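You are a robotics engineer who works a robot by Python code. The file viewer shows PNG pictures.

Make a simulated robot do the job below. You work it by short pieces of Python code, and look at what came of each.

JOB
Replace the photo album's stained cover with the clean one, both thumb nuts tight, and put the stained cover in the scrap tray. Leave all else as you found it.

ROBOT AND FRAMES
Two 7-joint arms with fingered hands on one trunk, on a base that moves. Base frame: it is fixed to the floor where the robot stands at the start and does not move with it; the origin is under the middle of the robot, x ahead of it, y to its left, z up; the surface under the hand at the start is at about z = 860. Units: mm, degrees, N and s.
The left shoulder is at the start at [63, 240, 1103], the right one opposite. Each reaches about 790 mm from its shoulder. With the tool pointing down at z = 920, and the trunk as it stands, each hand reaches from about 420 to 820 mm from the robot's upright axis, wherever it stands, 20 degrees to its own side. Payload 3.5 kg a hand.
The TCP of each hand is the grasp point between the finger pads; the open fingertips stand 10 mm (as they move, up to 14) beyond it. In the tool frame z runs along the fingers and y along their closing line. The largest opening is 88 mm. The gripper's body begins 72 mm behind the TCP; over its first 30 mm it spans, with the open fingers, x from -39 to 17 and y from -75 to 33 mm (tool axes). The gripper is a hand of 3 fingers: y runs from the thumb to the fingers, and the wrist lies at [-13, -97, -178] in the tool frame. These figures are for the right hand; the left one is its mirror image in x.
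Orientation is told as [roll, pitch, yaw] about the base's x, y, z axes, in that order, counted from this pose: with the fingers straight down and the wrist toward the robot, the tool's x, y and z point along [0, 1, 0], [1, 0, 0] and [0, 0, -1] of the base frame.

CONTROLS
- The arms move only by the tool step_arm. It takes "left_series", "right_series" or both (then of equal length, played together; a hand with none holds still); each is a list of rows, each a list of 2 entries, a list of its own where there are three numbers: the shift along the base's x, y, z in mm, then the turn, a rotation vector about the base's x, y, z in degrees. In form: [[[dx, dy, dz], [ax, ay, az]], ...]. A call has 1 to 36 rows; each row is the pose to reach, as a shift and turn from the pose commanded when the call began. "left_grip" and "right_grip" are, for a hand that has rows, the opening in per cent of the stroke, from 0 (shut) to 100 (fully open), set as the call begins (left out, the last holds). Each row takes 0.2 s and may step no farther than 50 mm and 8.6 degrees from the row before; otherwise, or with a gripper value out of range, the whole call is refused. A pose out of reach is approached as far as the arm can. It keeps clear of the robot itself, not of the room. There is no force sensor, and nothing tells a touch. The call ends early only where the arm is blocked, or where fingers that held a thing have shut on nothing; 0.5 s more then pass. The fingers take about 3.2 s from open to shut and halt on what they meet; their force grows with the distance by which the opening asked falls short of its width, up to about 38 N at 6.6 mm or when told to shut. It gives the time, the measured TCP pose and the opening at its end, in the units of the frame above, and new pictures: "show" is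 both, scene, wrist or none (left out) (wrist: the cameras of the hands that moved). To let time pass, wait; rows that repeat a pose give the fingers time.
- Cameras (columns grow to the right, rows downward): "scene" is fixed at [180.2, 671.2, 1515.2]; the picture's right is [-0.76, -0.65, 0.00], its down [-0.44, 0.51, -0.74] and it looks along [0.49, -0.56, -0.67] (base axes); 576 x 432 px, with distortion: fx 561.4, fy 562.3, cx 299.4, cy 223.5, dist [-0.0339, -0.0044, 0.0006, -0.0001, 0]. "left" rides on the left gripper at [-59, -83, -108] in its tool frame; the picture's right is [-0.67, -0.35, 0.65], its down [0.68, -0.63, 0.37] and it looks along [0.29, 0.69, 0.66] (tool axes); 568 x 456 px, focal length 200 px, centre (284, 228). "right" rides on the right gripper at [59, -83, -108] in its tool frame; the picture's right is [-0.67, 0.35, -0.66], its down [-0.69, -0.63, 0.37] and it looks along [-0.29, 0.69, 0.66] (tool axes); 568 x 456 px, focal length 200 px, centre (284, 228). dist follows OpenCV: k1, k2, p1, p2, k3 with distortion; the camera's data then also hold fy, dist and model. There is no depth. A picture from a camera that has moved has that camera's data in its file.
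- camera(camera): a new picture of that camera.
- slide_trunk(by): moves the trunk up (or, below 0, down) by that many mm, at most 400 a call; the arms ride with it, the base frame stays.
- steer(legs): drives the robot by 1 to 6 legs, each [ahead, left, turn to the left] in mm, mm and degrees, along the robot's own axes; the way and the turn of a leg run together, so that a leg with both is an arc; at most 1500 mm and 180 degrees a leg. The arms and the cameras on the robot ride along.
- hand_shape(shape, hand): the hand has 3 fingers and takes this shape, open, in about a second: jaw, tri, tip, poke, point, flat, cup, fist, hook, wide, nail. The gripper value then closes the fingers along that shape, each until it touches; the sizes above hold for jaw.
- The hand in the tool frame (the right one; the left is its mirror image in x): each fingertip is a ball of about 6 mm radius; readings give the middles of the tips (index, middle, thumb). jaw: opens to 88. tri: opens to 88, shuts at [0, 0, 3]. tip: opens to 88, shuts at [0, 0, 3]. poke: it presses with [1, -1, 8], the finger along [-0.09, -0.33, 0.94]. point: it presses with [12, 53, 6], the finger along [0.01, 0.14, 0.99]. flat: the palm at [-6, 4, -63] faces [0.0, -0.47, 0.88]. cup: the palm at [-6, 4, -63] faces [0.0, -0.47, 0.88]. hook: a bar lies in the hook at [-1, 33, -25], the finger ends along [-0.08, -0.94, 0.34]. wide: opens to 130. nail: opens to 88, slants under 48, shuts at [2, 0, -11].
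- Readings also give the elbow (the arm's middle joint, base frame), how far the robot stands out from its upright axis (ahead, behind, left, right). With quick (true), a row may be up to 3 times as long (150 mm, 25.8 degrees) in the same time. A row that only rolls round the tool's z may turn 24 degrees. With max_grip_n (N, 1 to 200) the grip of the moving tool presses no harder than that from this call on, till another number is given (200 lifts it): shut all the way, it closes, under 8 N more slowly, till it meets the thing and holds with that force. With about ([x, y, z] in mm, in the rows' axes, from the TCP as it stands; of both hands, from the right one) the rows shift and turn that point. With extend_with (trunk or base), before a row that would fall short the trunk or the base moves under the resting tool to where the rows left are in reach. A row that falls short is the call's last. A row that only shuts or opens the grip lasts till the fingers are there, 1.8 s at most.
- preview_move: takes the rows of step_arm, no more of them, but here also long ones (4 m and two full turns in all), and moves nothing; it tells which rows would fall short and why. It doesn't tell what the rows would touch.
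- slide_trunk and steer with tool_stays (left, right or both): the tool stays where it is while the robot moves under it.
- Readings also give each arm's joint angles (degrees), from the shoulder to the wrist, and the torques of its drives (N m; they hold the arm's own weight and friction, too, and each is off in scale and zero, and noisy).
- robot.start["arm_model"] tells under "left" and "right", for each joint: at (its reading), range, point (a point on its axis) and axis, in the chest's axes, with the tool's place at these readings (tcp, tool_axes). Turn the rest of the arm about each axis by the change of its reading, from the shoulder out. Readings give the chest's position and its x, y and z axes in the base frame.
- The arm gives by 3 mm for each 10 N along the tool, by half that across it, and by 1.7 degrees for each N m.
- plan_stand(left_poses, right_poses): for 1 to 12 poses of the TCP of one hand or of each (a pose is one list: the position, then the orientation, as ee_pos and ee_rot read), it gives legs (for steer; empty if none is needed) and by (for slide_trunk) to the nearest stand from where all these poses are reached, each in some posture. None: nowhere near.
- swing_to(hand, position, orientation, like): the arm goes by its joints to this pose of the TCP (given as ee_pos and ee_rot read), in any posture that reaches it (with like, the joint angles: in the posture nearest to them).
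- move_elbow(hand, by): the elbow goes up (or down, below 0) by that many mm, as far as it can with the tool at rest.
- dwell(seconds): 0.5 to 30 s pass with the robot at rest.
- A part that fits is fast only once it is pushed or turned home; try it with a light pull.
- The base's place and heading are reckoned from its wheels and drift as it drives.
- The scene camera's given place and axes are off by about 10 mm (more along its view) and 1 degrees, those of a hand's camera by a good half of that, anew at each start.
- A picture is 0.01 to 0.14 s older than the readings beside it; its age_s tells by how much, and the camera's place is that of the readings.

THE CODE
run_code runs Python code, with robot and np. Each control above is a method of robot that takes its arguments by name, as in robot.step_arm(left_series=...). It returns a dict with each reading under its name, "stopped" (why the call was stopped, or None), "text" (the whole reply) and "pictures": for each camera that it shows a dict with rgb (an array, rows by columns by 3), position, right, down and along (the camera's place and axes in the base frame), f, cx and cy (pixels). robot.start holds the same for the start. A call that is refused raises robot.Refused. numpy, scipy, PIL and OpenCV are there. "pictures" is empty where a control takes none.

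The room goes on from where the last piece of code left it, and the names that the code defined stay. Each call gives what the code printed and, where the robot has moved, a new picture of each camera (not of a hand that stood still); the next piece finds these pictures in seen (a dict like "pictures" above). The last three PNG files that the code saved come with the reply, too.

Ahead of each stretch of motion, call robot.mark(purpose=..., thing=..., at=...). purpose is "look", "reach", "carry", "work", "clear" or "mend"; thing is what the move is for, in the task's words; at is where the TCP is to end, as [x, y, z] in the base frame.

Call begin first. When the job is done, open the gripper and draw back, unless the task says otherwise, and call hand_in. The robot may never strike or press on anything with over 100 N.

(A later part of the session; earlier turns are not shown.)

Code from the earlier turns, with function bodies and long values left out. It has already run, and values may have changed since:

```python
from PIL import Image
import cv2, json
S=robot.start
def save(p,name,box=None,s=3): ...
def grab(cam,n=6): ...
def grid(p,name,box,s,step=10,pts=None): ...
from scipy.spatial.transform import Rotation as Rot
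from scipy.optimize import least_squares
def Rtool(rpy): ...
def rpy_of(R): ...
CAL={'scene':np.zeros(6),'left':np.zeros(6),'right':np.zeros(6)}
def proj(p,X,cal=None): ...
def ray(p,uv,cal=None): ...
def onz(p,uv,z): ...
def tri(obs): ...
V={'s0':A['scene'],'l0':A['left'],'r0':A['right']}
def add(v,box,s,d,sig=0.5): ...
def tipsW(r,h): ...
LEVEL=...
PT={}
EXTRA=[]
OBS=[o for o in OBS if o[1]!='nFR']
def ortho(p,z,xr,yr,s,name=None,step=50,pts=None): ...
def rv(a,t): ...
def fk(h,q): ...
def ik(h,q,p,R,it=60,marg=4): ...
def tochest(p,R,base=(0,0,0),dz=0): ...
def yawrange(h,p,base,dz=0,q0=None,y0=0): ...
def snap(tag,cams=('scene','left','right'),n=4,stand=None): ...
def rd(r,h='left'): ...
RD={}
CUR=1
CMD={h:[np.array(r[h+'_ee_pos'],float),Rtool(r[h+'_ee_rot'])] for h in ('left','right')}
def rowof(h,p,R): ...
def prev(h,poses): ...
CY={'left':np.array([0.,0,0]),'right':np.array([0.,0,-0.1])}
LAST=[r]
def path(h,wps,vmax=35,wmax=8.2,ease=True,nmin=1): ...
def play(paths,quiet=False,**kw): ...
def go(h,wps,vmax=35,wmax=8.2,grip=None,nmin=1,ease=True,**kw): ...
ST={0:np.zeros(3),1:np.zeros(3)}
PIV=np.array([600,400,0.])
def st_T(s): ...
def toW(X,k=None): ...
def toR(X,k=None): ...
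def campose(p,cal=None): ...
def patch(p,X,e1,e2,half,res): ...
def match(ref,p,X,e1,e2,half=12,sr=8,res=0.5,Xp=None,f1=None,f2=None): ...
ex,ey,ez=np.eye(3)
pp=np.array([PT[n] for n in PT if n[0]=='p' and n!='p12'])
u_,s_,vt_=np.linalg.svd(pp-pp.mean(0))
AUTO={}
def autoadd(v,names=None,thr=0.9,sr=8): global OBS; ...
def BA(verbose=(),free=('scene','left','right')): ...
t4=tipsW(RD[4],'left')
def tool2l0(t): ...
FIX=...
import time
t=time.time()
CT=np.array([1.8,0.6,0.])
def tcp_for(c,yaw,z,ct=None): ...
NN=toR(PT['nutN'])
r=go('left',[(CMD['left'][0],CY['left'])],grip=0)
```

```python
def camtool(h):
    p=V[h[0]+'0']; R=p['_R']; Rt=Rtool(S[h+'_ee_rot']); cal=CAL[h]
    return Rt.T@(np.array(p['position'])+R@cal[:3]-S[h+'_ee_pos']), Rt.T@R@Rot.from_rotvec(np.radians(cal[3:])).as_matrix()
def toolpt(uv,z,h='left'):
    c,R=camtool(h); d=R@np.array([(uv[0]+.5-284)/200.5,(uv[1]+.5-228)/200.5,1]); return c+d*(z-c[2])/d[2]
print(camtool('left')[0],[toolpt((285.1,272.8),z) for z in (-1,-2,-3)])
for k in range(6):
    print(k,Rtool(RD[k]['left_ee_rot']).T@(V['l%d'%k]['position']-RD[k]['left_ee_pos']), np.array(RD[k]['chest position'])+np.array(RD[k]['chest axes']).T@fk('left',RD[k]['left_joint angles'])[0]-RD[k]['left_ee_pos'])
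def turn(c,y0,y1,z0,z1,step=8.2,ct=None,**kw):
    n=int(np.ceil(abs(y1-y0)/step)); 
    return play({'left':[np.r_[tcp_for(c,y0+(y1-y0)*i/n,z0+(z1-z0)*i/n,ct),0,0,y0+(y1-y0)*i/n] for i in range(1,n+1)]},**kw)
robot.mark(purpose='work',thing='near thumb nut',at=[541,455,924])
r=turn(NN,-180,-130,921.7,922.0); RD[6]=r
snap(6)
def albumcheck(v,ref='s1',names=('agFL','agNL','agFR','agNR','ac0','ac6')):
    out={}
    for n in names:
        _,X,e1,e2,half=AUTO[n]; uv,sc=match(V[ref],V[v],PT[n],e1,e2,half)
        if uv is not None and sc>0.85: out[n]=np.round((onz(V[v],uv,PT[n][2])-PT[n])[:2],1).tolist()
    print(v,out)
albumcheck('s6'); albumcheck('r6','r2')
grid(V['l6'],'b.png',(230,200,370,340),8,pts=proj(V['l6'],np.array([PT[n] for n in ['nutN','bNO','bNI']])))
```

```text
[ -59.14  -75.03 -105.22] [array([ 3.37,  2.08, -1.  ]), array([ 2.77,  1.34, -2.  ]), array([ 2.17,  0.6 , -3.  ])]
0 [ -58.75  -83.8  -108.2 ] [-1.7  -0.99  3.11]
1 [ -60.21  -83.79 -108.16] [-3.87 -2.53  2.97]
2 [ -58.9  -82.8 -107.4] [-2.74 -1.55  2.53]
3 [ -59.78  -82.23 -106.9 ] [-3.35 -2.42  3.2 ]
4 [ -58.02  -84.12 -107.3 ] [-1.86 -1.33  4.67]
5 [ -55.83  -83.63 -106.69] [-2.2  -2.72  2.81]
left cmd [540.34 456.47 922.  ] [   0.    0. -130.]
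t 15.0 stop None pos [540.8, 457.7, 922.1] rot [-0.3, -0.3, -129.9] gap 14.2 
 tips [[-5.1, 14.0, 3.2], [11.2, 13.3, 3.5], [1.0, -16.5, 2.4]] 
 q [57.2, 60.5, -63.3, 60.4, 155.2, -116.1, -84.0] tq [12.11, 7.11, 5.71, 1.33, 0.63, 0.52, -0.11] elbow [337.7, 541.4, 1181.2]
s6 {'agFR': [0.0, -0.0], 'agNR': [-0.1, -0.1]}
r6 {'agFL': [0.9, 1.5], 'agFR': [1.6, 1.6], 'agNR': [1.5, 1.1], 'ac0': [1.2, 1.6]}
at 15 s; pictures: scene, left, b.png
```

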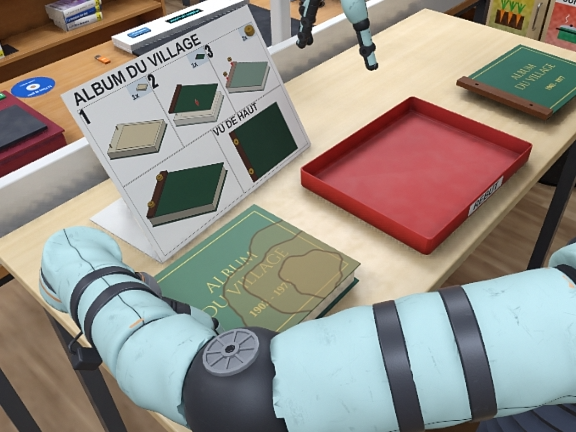

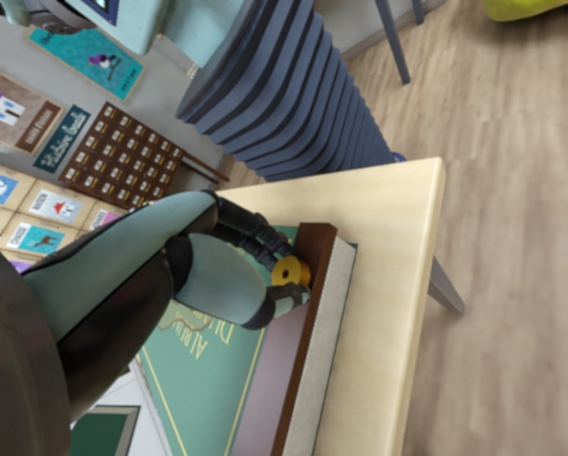

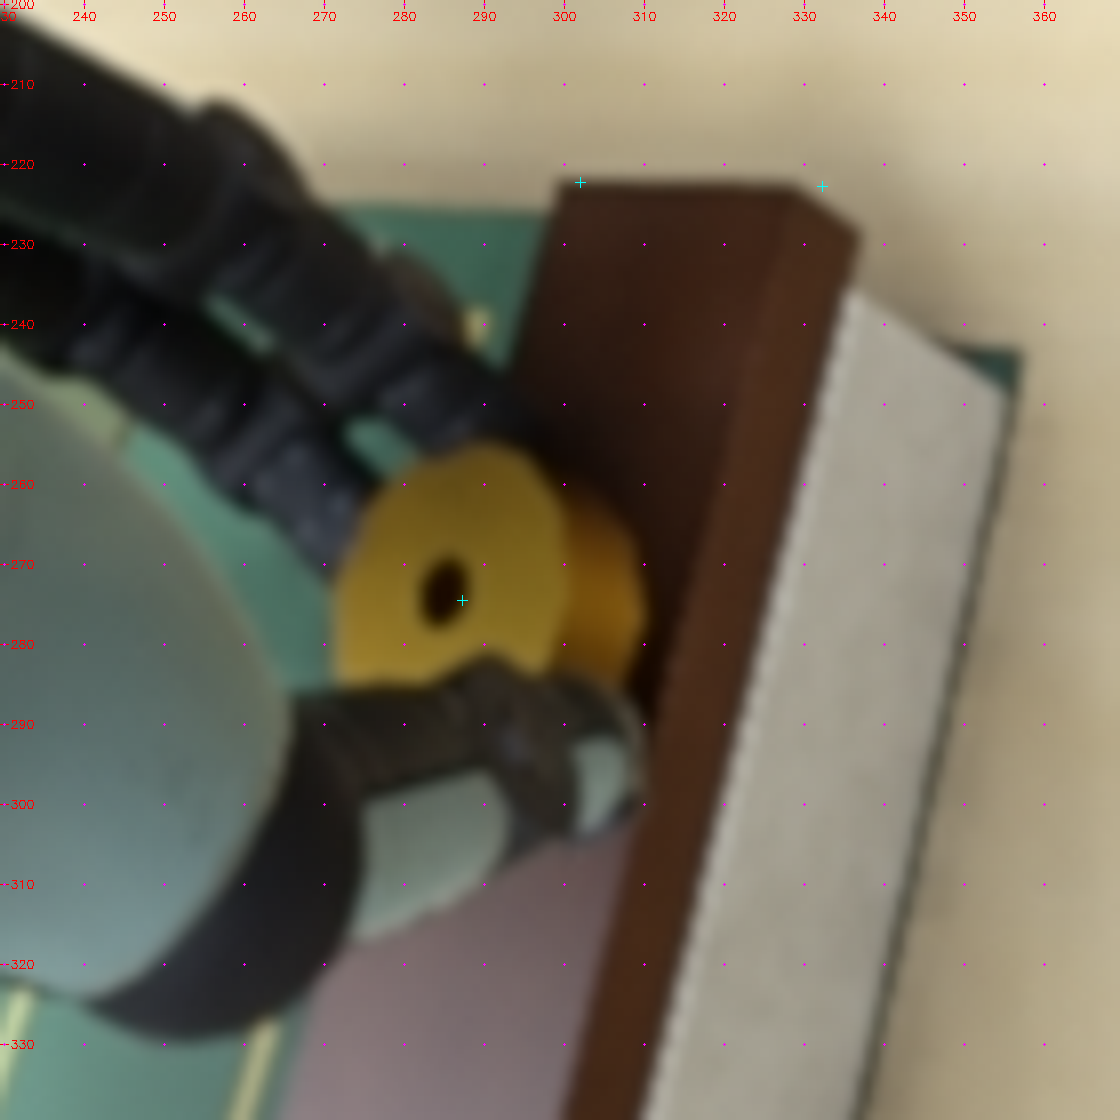

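```python
CT=np.array([2.3,0.2,0.])
r=turn(NN,-130,150,922.0,924.5); RD[7]=r
snap(7)
albumcheck('s7'); albumcheck('r7','r2')
grid(V['l7'],'b.png',(230,200,370,340),8,pts=proj(V['l7'],np.array([PT[n] for n in ['nutN','bNO','bNI']])))
grid(V['s7'],'a.png',(95,280,255,425),7,pts=proj(V['s7'],np.array([PT[n] for n in ['nutN','nutF','bNO','bNI']])))
```

```text
left cmd [542.66 456.74 924.5 ] [  0.   0. 150.]
t 23.2 stop None pos [543.4, 458.7, 924.0] rot [0.5, -0.5, 150.3] gap 14.0 
 tips [[-3.5, 14.3, 3.4], [7.3, 15.7, 2.2], [1.0, -16.5, 2.4]] 
 q [57.1, -9.1, 57.5, 70.7, -9.9, -156.6, 173.6] tq [13.24, 1.81, -3.9, 4.6, -0.33, -0.68, -0.14] elbow [367.4, 259.5, 1069.8]
s7 {'agFL': [-0.0, -0.0], 'agNL': [-0.0, -0.1]}
r7 {'agFR': [1.4, 0.4], 'agNR': [1.3, -0.2]}
at 23 s; pictures: scene, left, b.png, a.png
```

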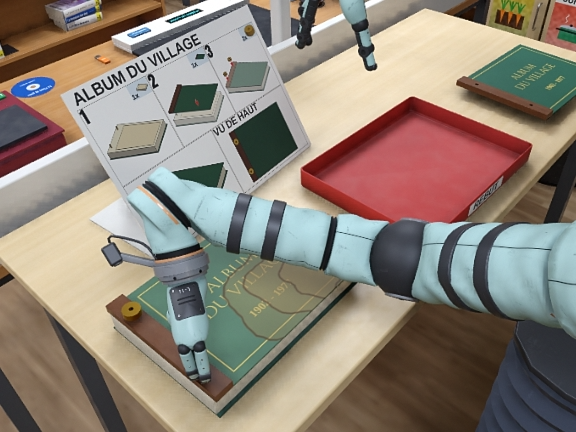

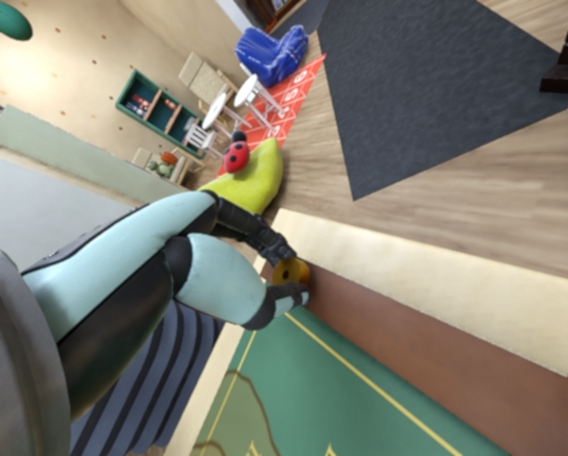

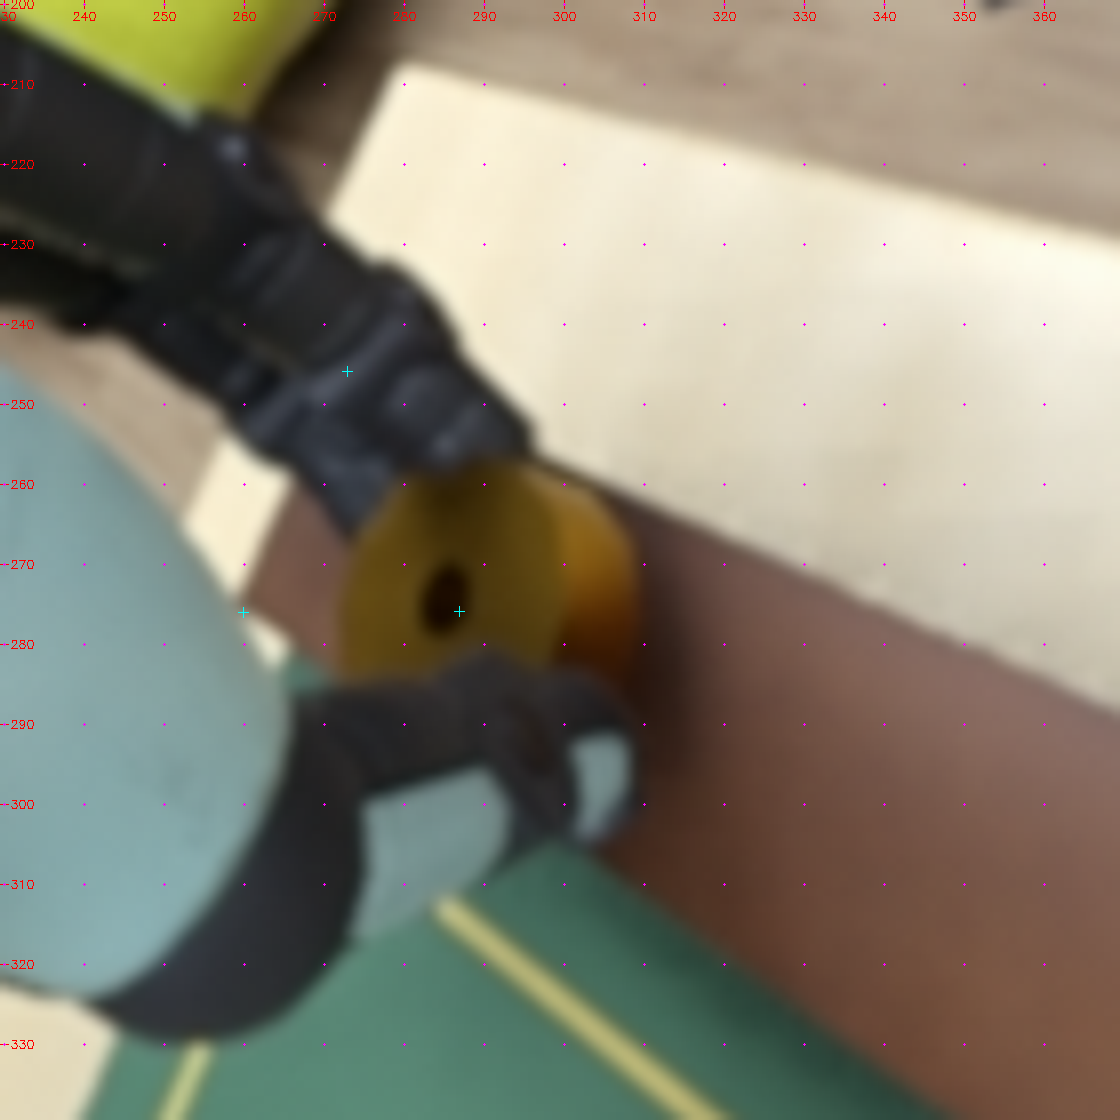

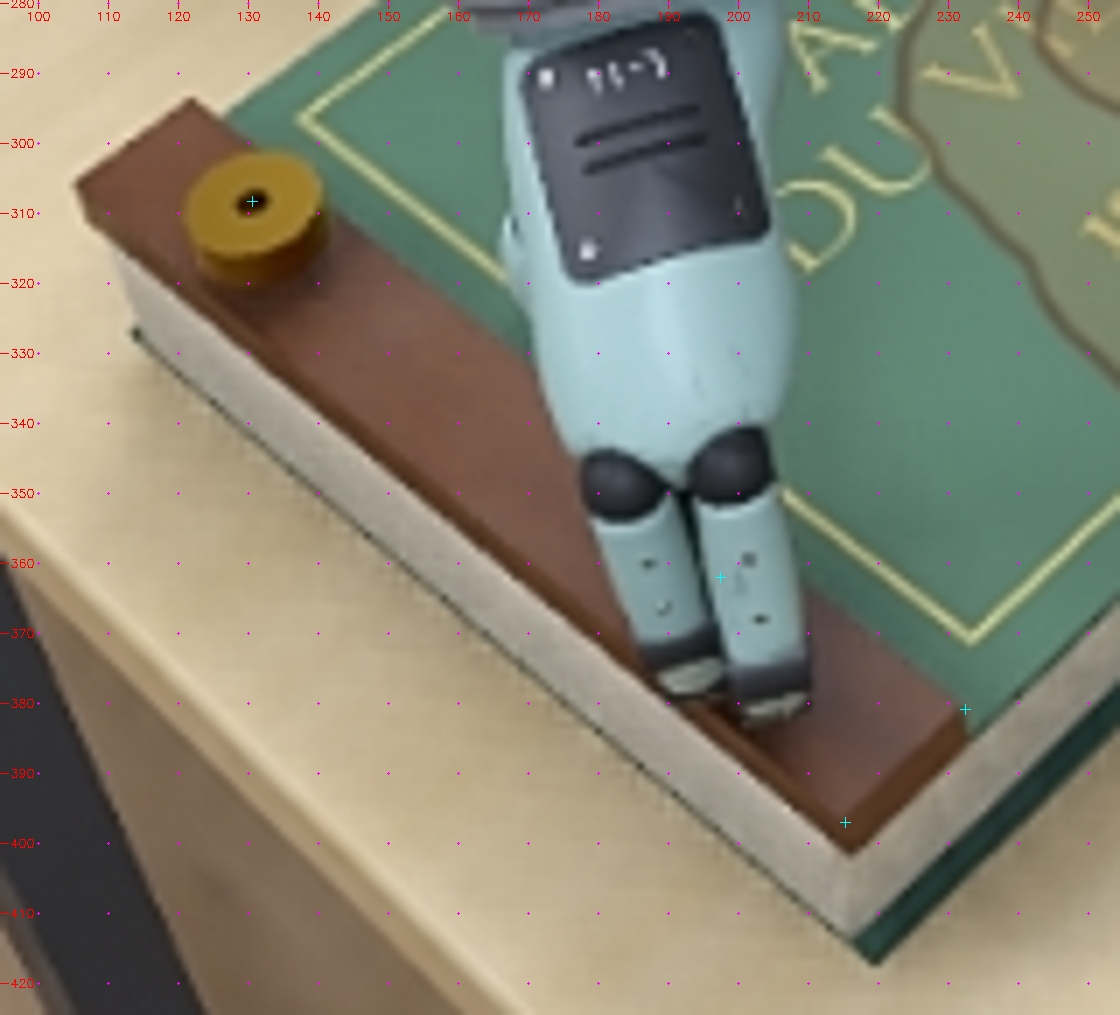

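```python
r=go('left',[(CMD['left'][0]+[0,0,4],CY['left'])],vmax=2); RD[8]=r
snap(8)
albumcheck('s8')
grid(V['l8'],'b.png',(230,200,370,340),8,pts=proj(V['l8'],np.array([PT[n] for n in ['nutN','bNO','bNI']])))
grid(V['s8'],'a.png',(95,280,255,425),7,pts=proj(V['s8'],np.array([PT[n] for n in ['nutN','nutF','bNO','bNI']])))
```

```text
left cmd [542.66 456.74 928.5 ] [  0.   0. 150.]
t 23.9 stop None pos [542.9, 456.2, 925.1] rot [0.5, -0.6, 150.3] gap 13.7 
 tips [[-3.5, 14.3, 3.4], [8.5, 15.4, 2.3], [0.3, -16.5, 1.7]] 
 q [57.1, -9.5, 57.6, 71.2, -10.1, -156.8, 173.5] tq [17.69, 2.51, -6.54, 5.44, -0.45, -0.73, -0.05] elbow [368.0, 259.7, 1068.7]
s8 {'agFL': [-1.1, -0.2], 'agNL': [-1.1, -1.0]}
at 24 s; pictures: scene, b.png, a.png
```

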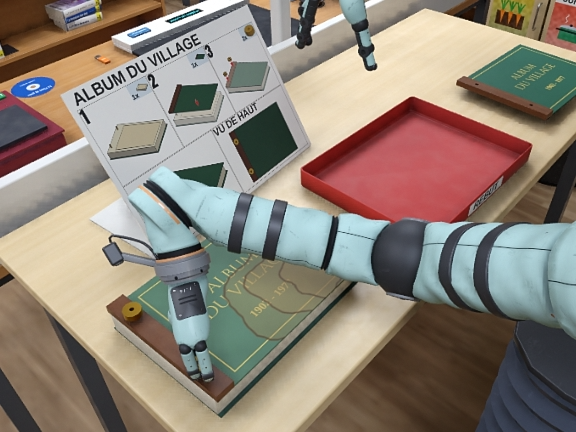

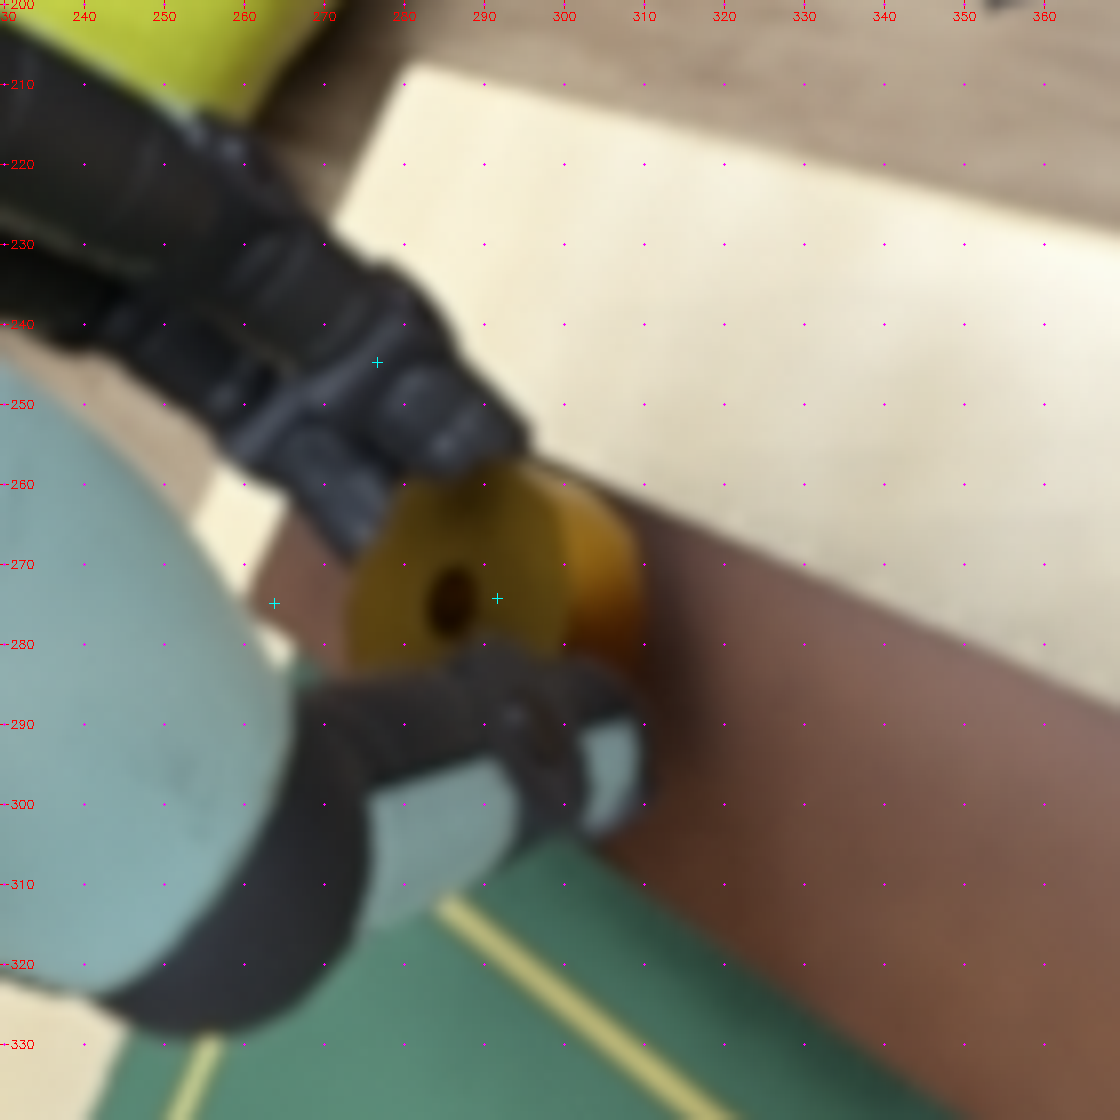

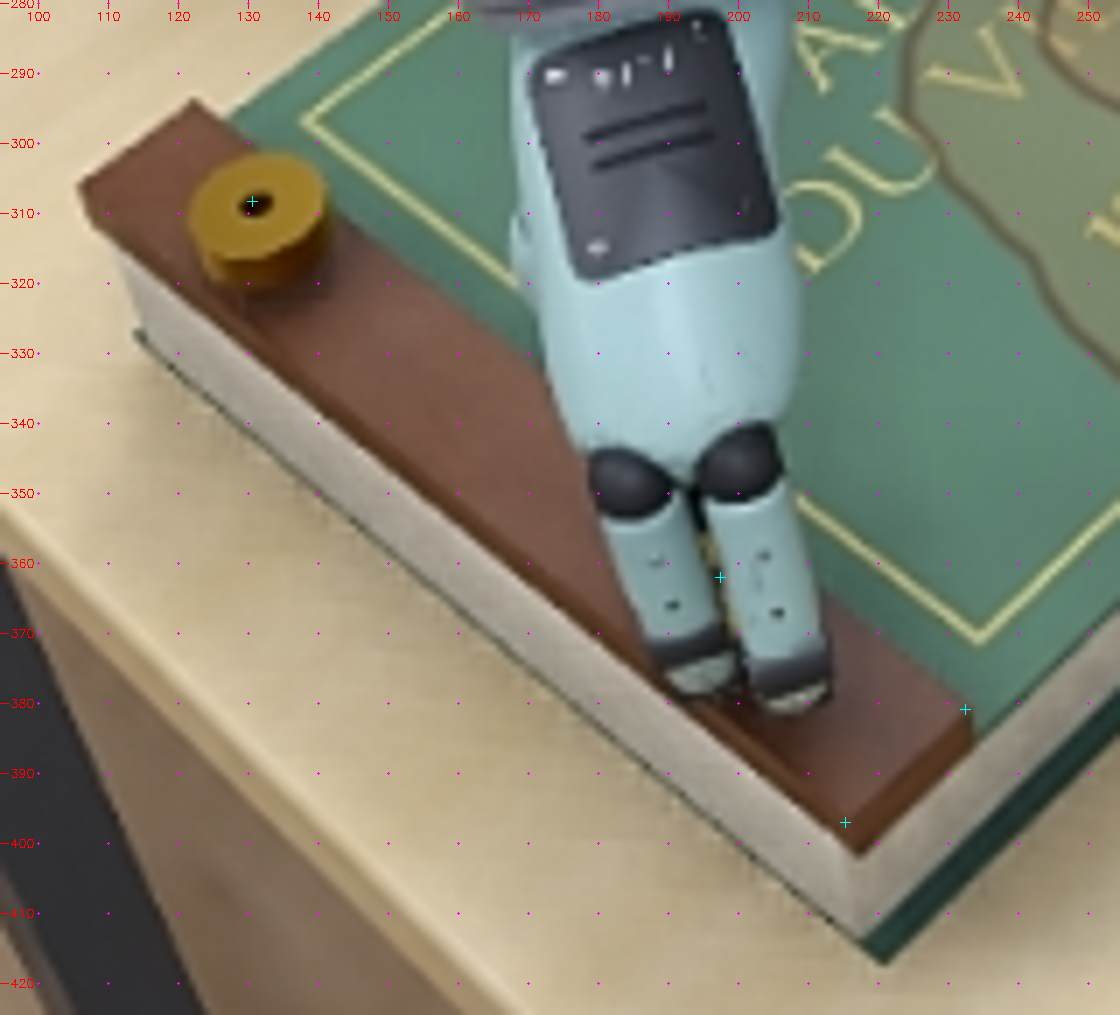

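```python
def hold(h,grip,**kw): return go(h,[(CMD[h][0],CY[h])],grip=grip,**kw)
def spin(y1,step=22,**kw):
    y0=CY['left'][2]; n=int(np.ceil(abs(y1-y0)/step))
    return play({'left':[np.r_[CMD['left'][0],0,0,y0+(y1-y0)*i/n] for i in range(1,n+1)]},**kw)
r=go('left',[(CMD['left'][0]+[-1,-1,-4.5],CY['left'])],quiet=True)
r=hold('left',48); RD[9]=r; snap(9)
print(prev('left',[(CMD['left'][0],[0,0,y]) for y in range(130,-191,-20)]))
```

```text
left cmd [541.66 455.74 924.  ] [  0.   0. 150.]
t 26.0 stop None pos [542.0, 455.3, 923.4] rot [0.3, -0.3, 150.1] gap 42.6 
 tips [[-4.9, 27.3, 3.6], [8.8, 26.9, 3.5], [0.6, -27.7, 3.3]] 
 q [57.0, -9.5, 57.4, 71.2, -10.2, -156.4, 173.2] tq [12.58, 3.78, -4.12, 4.47, -0.28, -0.33, -0.05] elbow [368.3, 256.5, 1069.9]
left hand would fall short: row 9, 10, 11, 12, 13, 14, 15, 16, 17 (row 9: joint 7 at its end (1 is at the shoulder); short by 0.0 mm and 154.0 degrees; another posture of the arm reaches the last pose; with extend_with the robot looks for a place from which the rows are in reach)
left fingertips at the last pose, as now bent (base frame): [[516.0, 465.0, 922.0], [514.0, 452.0, 921.0], [570.0, 451.0, 922.0]]
at 26 s; pictures: scene, left
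```

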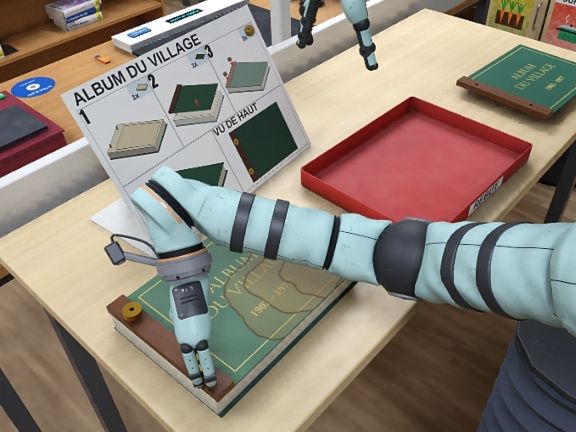

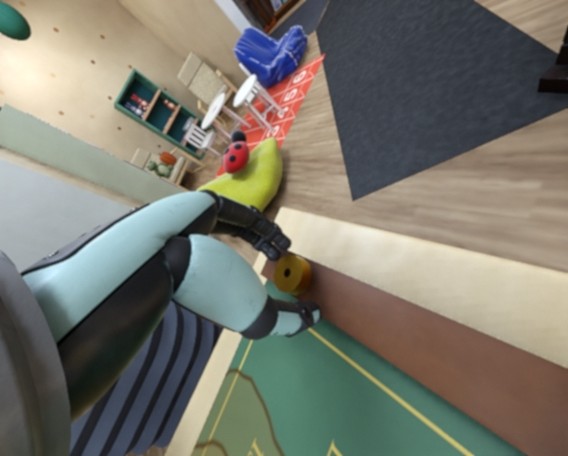

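```python
def chestT(r): return np.array(r['chest position']),np.array(r['chest axes']).T
def selfmotion(h,q,p,R,n=40,st=6):
    out=[]
    for sg in (-1,1):
        qq=q.copy(); prevn=None; seq=[]
        for k in range(n):
            pp,RR,ps,axs=fk(h,qq); J=np.r_[np.cross(axs,pp-ps).T/200,axs.T]; nv=np.linalg.svd(J)[2][-1]
            nv=nv*(sg*np.sign(nv[2]) if prevn is None else np.sign(nv@prevn)); prevn=nv; qq=qq+st*nv
            for _ in range(3):
                pp,RR,ps,axs=fk(h,qq); J=np.r_[np.cross(axs,pp-ps).T/200,axs.T]; qq=qq+np.degrees(np.linalg.pinv(J)@np.r_[(p-pp)/200,Rot.from_matrix(R@RR.T).as_rotvec()])
            seq.append(qq.copy())
        out.append(seq)
    return out[0][::-1]+[q]+out[1]
c,C=chestT(r); q=np.array(r['left_joint angles'])
for y in range(150,-1,-10):
    p_,R_=C.T@(np.array([541,455,924.])-c),C.T@Rtool([0,0,y]); q,e=ik('left',q,p_,R_,marg=-3)
    if y in (150,120,90,50,0):
        print('yaw',y,e)
        for qq in selfmotion('left',q,p_,R_,30,6)[::6]: print('  ',np.round(qq),np.round(c+C@fk('left',qq)[2][3]))
for st in (8,20):
  for dz in (0,20):
    print(st,dz,prev('left',[(CMD['left'][0]+[0,0,dz],[0,0,y]) for y in list(range(150-st,-191,-st))[:36]])[:200])
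```

```text
yaw 150 4.801856681829662e-06
   [  77.  -14.   95.   71.   37. -243.  247.] [ 396.  219. 1140.]
   [  64.  -12.   72.   71.   40. -223.  233.] [ 378.  238. 1094.]
   [  55.   -8.   54.   71.   35. -200.  216.] [ 365.  266. 1064.]
   [  53.   -6.   49.   71.   18. -178.  195.] [ 361.  276. 1057.]
   [  56.   -8.   55.   71.   -5. -159.  176.] [ 366.  265. 1065.]
   [  62.  -12.   67.   71.  -29. -142.  161.] [ 375.  245. 1085.]
   [  71.  -14.   84.   71.  -52. -126.  150.] [ 388.  226. 1118.]
   [  82.  -13.  105.   71.  -74. -110.  143.] [ 402.  216. 1160.]
   [ 92.  -8. 126.  71. -97. -96. 142.] [ 417.  220. 1208.]
   [ 101.    0.  146.   70. -120.  -84.  147.] [ 429.  244. 1256.]
   [ 105.   12.  166.   70. -145.  -78.  157.] [ 435.  284. 1293.]
yaw 120 8.294382124893671e-08
   [  48.  -16.   48.   85.   58. -231.  212.] [ 331.  234. 1039.]
   [  40.   -6.   30.   85.   54. -206.  199.] [ 318.  284. 1012.]
   [  37.   -1.   23.   84.   39. -182.  179.] [ 313.  309. 1006.]
   [  38.   -3.   26.   84.   17. -163.  159.] [ 315.  299. 1008.]
   [  42.   -9.   34.   85.   -6. -146.  141.] [ 321.  270. 1017.]
   [  48.  -16.   48.   85.  -29. -130.  125.] [ 330.  235. 1038.]
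   [  58.  -21.   65.   85.  -50. -113.  114.] [ 344.  202. 1070.]
   [ 71. -24.  86.  86. -69. -97. 107.] [ 361.  178. 1114.]
   [ 85. -23. 109.  86. -87. -82. 104.] [ 379.  167. 1165.]
   [  97.  -17.  130.   85. -108.  -68.  106.] [ 398.  174. 1219.]
   [ 106.   -7.  149.   85. -132.  -57.  114.] [ 414.  200. 1269.]
yaw 90 2.395890589351421e-09
   [  26.    6.    9.   98.   80. -209.  187.] [269. 351. 978.]
   [  26.   18.   -2.   98.   71. -183.  174.] [269. 406. 988.]
   [  26.   14.    2.   98.   49. -165.  153.] [268. 389. 984.]
   [  26.    6.    9.   98.   26. -151.  132.] [269. 352. 978.]
   [  29.   -3.   19.   98.    3. -136.  113.] [274. 305. 980.]
   [  34.  -14.   31.   99.  -18. -120.   95.] [283. 254. 995.]
   [  43.  -23.   48.   99.  -37. -104.   81.] [ 298.  205. 1025.]
   [ 56. -30.  68. 100. -53. -87.  70.] [ 316.  167. 1067.]
   [ 72. -32.  91. 100. -67. -72.  63.] [ 337.  144. 1116.]
   [ 89. -29. 114. 100. -82. -56.  59.] [ 359.  136. 1171.]
   [ 102.  -22.  136.   99. -101.  -40.   59.] [ 381.  146. 1229.]
yaw 50 5.974119075364597e-09
   [ 53.  74. -72. 113.  68. -97. 142.] [ 286.  583. 1209.]
   [  34.   66.  -46.  112.   66. -109.  135.] [ 259.  580. 1143.]
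   [  21.   51.  -23.  112.   59. -121.  123.] [ 231.  545. 1062.]
   [  16.   31.   -6.  111.   45. -126.  105.] [217. 474. 995.]
   [  16.   13.    7.  111.   27. -122.   84.] [218. 393. 962.]
   [  20.   -3.   20.  111.    9. -113.   62.] [231. 314. 960.]
   [  28.  -17.   36.  112.   -6. -101.   42.] [252. 244. 981.]
   [ 40. -28.  55. 113. -19. -87.  25.] [ 279.  189. 1021.]
   [ 57. -33.  77. 113. -27. -74.  10.] [ 307.  154. 1070.]
   [ 75. -33. 101. 113. -33. -62.  -5.] [ 334.  136. 1124.]
   [ 93. -28. 124. 113. -36. -49. -21.] [ 363.  135. 1184.]
yaw 0 2.553672632604526e-08
   [ 64.  87. -92. 113.  47. -40.  86.] [ 253.  602. 1269.]
   [ 43.  85. -66. 113.  54. -47.  76.] [ 232.  611. 1232.]
   [ 24.  78. -40. 112.  59. -57.  66.] [ 208.  611. 1180.]
   [ 12.  63. -17. 111.  62. -72.  55.] [ 184.  589. 1103.]
   [  8.  42.   1. 111.  61. -89.  42.] [ 175.  526. 1020.]
   [  12.   19.   17.  111.   56. -105.   28.] [194. 430. 966.]
   [  21.   -1.   35.  112.   46. -114.   10.] [234. 332. 961.]
   [  34.  -14.   55.  112.   33. -115.   -9.] [280. 259. 992.]
   [  51.  -21.   76.  113.   21. -111.  -28.] [ 323.  214. 1041.]
   [  68.  -22.   98.  113.    9. -104.  -46.] [ 360.  193. 1099.]
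   [ 85. -17. 119. 113.  -2. -94. -64.] [ 393.  192. 1165.]
8 0 left hand would fall short: row 23, 24, 25, 26, 27, 28, 29, 30, 31, 32, 33, 34, 35, 36 (row 23: joint 7 at its end (1 is at the shoulder); short by 0.0 mm and 151.0 degrees; another posture of the arm
8 20 left hand would fall short: row 23, 24, 25, 26, 27, 28, 29, 30, 31, 32, 33, 34, 35, 36 (row 23: joint 7 at its end (1 is at the shoulder); short by 0.0 mm and 150.0 degrees; another posture of the arm
20 0 left hand would fall short: row 9, 10, 11, 12, 13, 14, 15, 16, 17 (row 9: joint 7 at its end (1 is at the shoulder); short by 0.0 mm and 154.0 degrees; another posture of the arm reaches the last pose
20 20 left hand would fall short: row 9, 10, 11, 12, 13, 14, 15, 16, 17 (row 9: joint 7 at its end (1 is at the shoulder); short by 0.0 mm and 153.0 degrees; another posture of the arm reaches the last pose
at 26 s; pictures: scene
```

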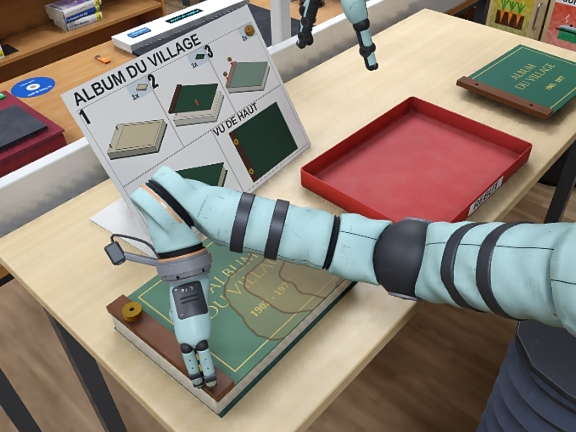

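```python
p0=CMD['left'][0].copy()
def tryw(name,poses): print(name,prev('left',poses).split('\n')[0][:170])
for ym in (90,70,50,30):
    ys=list(range(130,ym-1,-20))+[ym]*12+list(range(ym-20,-191,-20))
    tryw('pause%d'%ym,[(p0,[0,0,y]) for y in ys])
for d in ([0,0,60],[0,0,120],[0,-60,40],[-60,0,40],[-60,-60,60],[0,60,40],[60,0,40]):
    ys=list(range(130,-191,-20))
    tryw(str(d),[(p0+[0,0,20],[0,0,150])]+[(p0+[0,0,20]+np.array(d)*np.clip(min((150-y)/80,(y+190)/150),0,1),[0,0,y]) for y in ys])
```

```text
pause90 left hand would fall short: row 21, 22, 23, 24, 25, 26, 27, 28, 29 (row 21: joint 7 at its end (1 is at the shoulder); short by 0.0 mm and 154.0 degrees; another posture 
pause70 left hand would fall short: row 21, 22, 23, 24, 25, 26, 27, 28, 29 (row 21: joint 7 at its end (1 is at the shoulder); short by 0.0 mm and 154.0 degrees; another posture 
pause50 left hand would fall short: row 21, 22, 23, 24, 25, 26, 27, 28, 29 (row 21: joint 7 at its end (1 is at the shoulder); short by 0.0 mm and 154.0 degrees; another posture 
pause30 left hand would fall short: row 21, 22, 23, 24, 25, 26, 27, 28, 29 (row 21: joint 7 at its end (1 is at the shoulder); short by 0.0 mm and 154.0 degrees; another posture 
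[0, 0, 60] left hand would fall short: row 10, 11, 12, 13, 14, 15, 16, 17, 18 (row 10: joint 7 at its end (1 is at the shoulder); short by 0.0 mm and 153.0 degrees; another posture 
[0, 0, 120] left hand would fall short: row 10, 11, 12, 13, 14, 15, 16, 17, 18 (row 10: joint 7 at its end (1 is at the shoulder); short by 0.0 mm and 155.0 degrees; another posture 
[0, -60, 40] left hand would fall short: row 10 (row 10: the arm would meet the robot's body; short by 0.0 mm and 222.0 degrees; another posture of the arm reaches the last pose; with
[-60, 0, 40] left hand would fall short: row 10 (row 10: the arm would meet the robot's body; short by 0.0 mm and 209.0 degrees; another posture of the arm reaches the last pose; with
[-60, -60, 60] left hand would fall short: row 10 (row 10: the arm would meet the robot's body; short by 0.0 mm and 251.0 degrees; another posture of the arm reaches the last pose; with
[0, 60, 40] left hand would fall short: row 10, 11, 12, 13, 14, 15, 16, 17, 18 (row 10: joint 7 at its end (1 is at the shoulder); short by 0.0 mm and 151.0 degrees; another posture 
[60, 0, 40] left hand would fall short: row 10, 11, 12, 13, 14, 15, 16, 17, 18 (row 10: joint 7 at its end (1 is at the shoulder); short by 1.0 mm and 171.0 degrees; another posture
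at 26 s; pictures: scene
```

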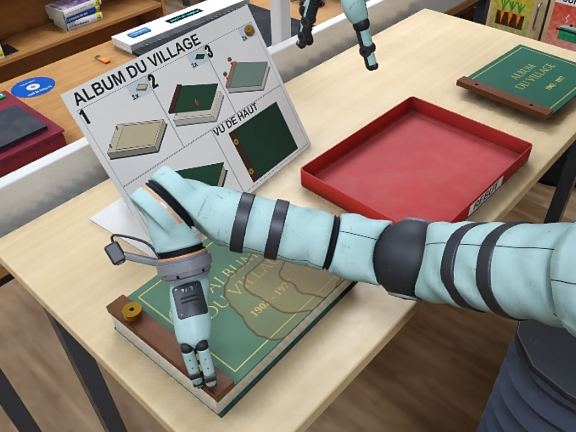

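```python
def rowof2(h,p,o):
    row=rowof(h,p,Rtool(o)); v=np.array(row[1]); want=o[2]-CY[h][2]; n=np.linalg.norm(v)
    if abs(want)>150:
        u=v/n if n>1e-6 else np.array([0,0,1.])
        v=min([u*(n+360*k) for k in (-2,-1,0,1,2)],key=lambda w:abs(w[2]-want))
    return [row[0],v.tolist()]
def prev(h,poses):
    return robot.preview_move(**{h+'_series':[rowof2(h,p,o) for p,o in poses]})['text']
def play(paths,quiet=False,**kw):
    n=max(len(p) for p in paths.values())
    paths={h:list(p)+[p[-1]]*(n-len(p)) for h,p in paths.items()}
    for i in range(0,n,36):
        a={h+'_series':[rowof2(h,q[:3],q[3:]) for q in p[i:i+36]] for h,p in paths.items()}
        r=robot.step_arm(**a,**kw); LAST[0]=r
        for h,p in paths.items():
            q=p[i:i+36][-1]; CMD[h]=[q[:3].copy(),Rtool(q[3:])]; CY[h]=q[3:].copy()
        if r['stopped']:
            print('STOPPED',r['text']); raise RuntimeError('stopped')
    if not quiet:
        for h in paths: print(h,'cmd',CMD[h][0],CY[h]); rd(r,h)
    return r
t=prev('left',[(CMD['left'][0],[0,0,y]) for y in range(130,-191,-20)]); print(t)
if t.startswith('every'):
    r=spin(-180,step=18); RD[10]=r; snap(10)
    albumcheck('s10')
    grid(V['l10'],'b.png',(230,200,370,340),8,pts=proj(V['l10'],np.array([PT[n] for n in ['nutN','bNO','bNI']])))
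```

```text
every row is in reach
left fingertips at the last pose, as now bent (base frame): [[516.0, 465.0, 922.0], [514.0, 452.0, 921.0], [570.0, 451.0, 922.0]]
left cmd [541.66 455.74 924.  ] [   0.    0. -180.]
t 30.2 stop None pos [541.7, 455.8, 923.3] rot [0.3, -0.1, 179.8] gap 42.6 
 tips [[-4.9, 27.3, 3.6], [8.8, 26.9, 3.5], [0.6, -27.7, 3.3]] 
 q [60.7, 52.3, -62.7, 60.9, 152.5, -147.7, -100.0] tq [12.96, 7.8, 4.68, 0.73, 0.01, -0.16, -0.05] elbow [364.5, 508.4, 1170.2]
s10 {'agFR': [-0.0, -0.2], 'agNR': [-0.2, -1.2]}
at 30 s; pictures: scene, left, b.png
```

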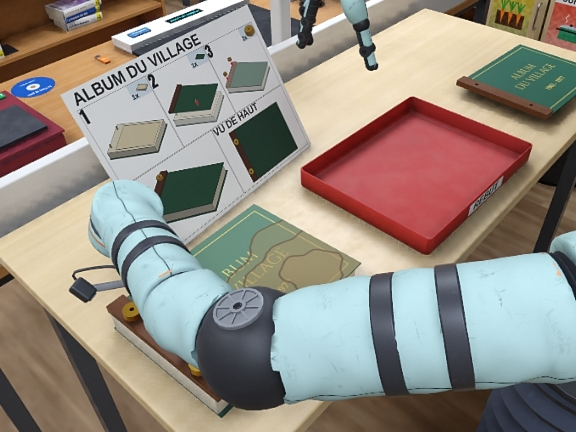

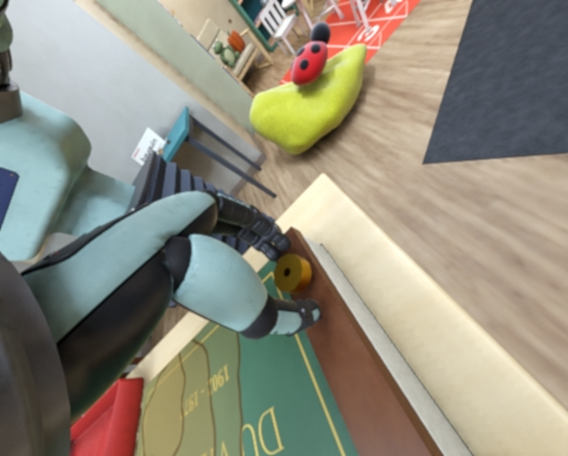

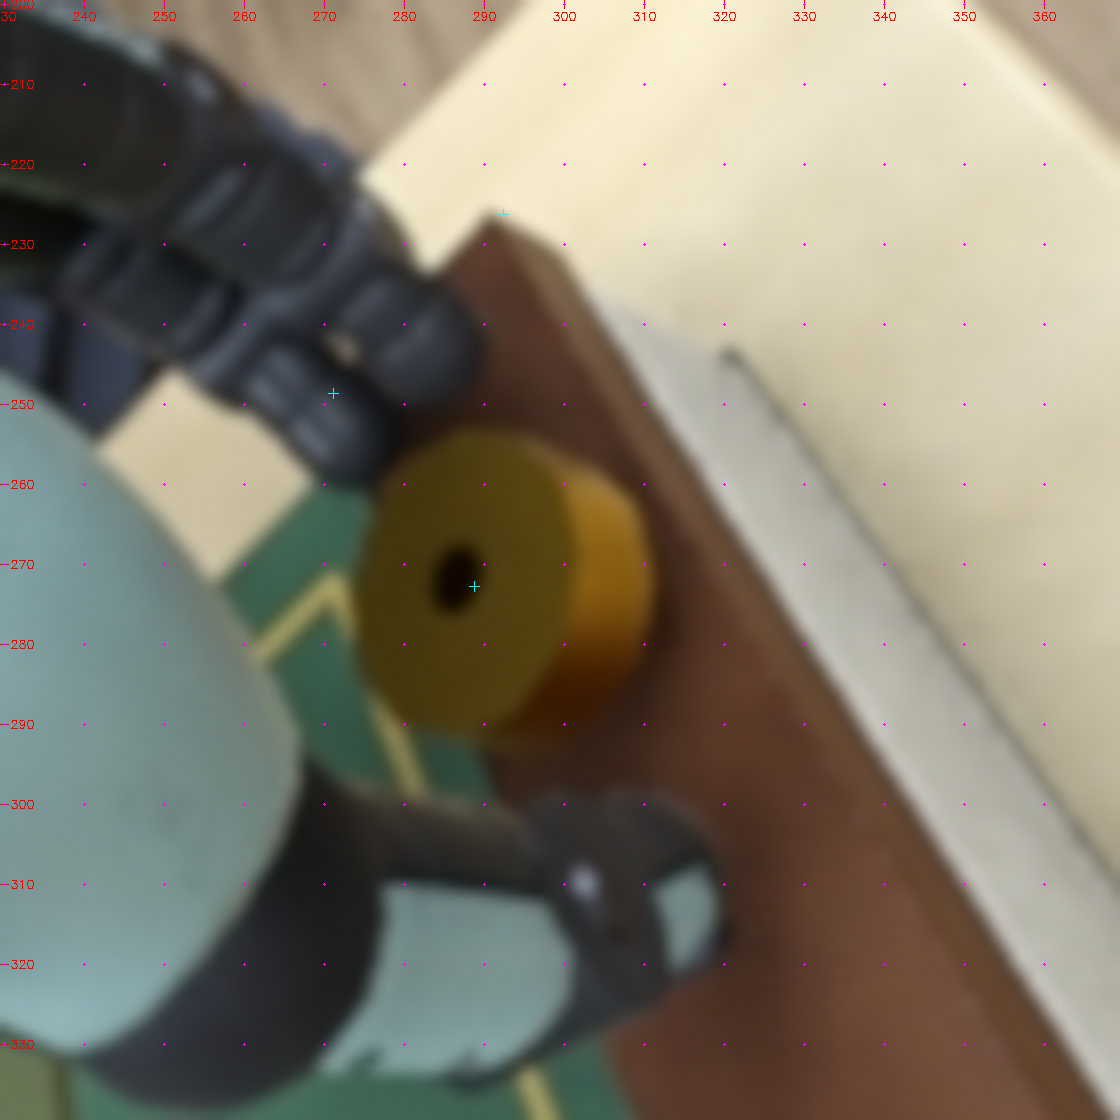

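```python
def crop(p,box,s,pts=None,gain=1.0):
    im=Image.fromarray(np.clip(p['rgb']*gain,0,255).astype(np.uint8)).crop(box); im=np.array(im.resize((im.width*s,im.height*s),Image.BICUBIC))
    if pts is not None:
        for (u,v) in np.atleast_2d(pts): cv2.drawMarker(im,(int((u-box[0]+0.5)*s),int((v-box[1]+0.5)*s)),(0,255,255),cv2.MARKER_CROSS,7,1)
    return im
def show(ims,name): Image.fromarray(np.hstack(ims)).save(name)
show([crop(V[v],(180,345,220,390),10) for v in ('s3','s4','s10')],'a.png')
def dark(p,uv,rad=6):
    g=p['rgb'][:,:,:2].astype(float).mean(2); u,v=uv
    for _ in range(3):
        uu,vv=np.meshgrid(np.arange(int(u)-rad-1,int(u)+rad+2),np.arange(int(v)-rad-1,int(v)+rad+2)); d=np.hypot(uu-u,vv-v); I=g[vv,uu]
        ring=np.median(I[(d>rad-1)&(d<=rad+1)]); lo=I[d<rad].min(); w=np.clip((ring-I)/(ring-lo)-0.25,0,0.5)*(d<rad); u,v=(w*uu).sum()/w.sum(),(w*vv).sum()/w.sum()
    return np.array([u,v])
for v,uv in (('l5',(285,273)),('l6',(285,273.5)),('l7',(285,274.5)),('l8',(286,275)),('l9',(286,273)),('l10',(286.4,272))):
    h=dark(V[v],uv); print(v,h,toolpt(h,-2))
show([crop(V[v],(255,215,335,320),6,gain=1.4) for v in ('l5','l10','l9')],'b.png')
show([ortho(V[v],909,(480,640),(410,490),5,step=10) for v in ('l4','l5','l10')],'c.png')
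```

```text
l5 [285.11 272.74] [ 2.74  1.37 -2.  ]
l6 [285.08 273.46] [ 3.    0.94 -2.  ]
l7 [285.36 274.48] [ 3.12  0.15 -2.  ]
l8 [286.17 275.22] [ 2.77 -0.77 -2.  ]
l9 [286.74 272.37] [ 1.43  0.67 -2.  ]
l10 [286.5  271.92] [ 1.45  1.08 -2.  ]
at 30 s; pictures: a.png, b.png, c.png
```

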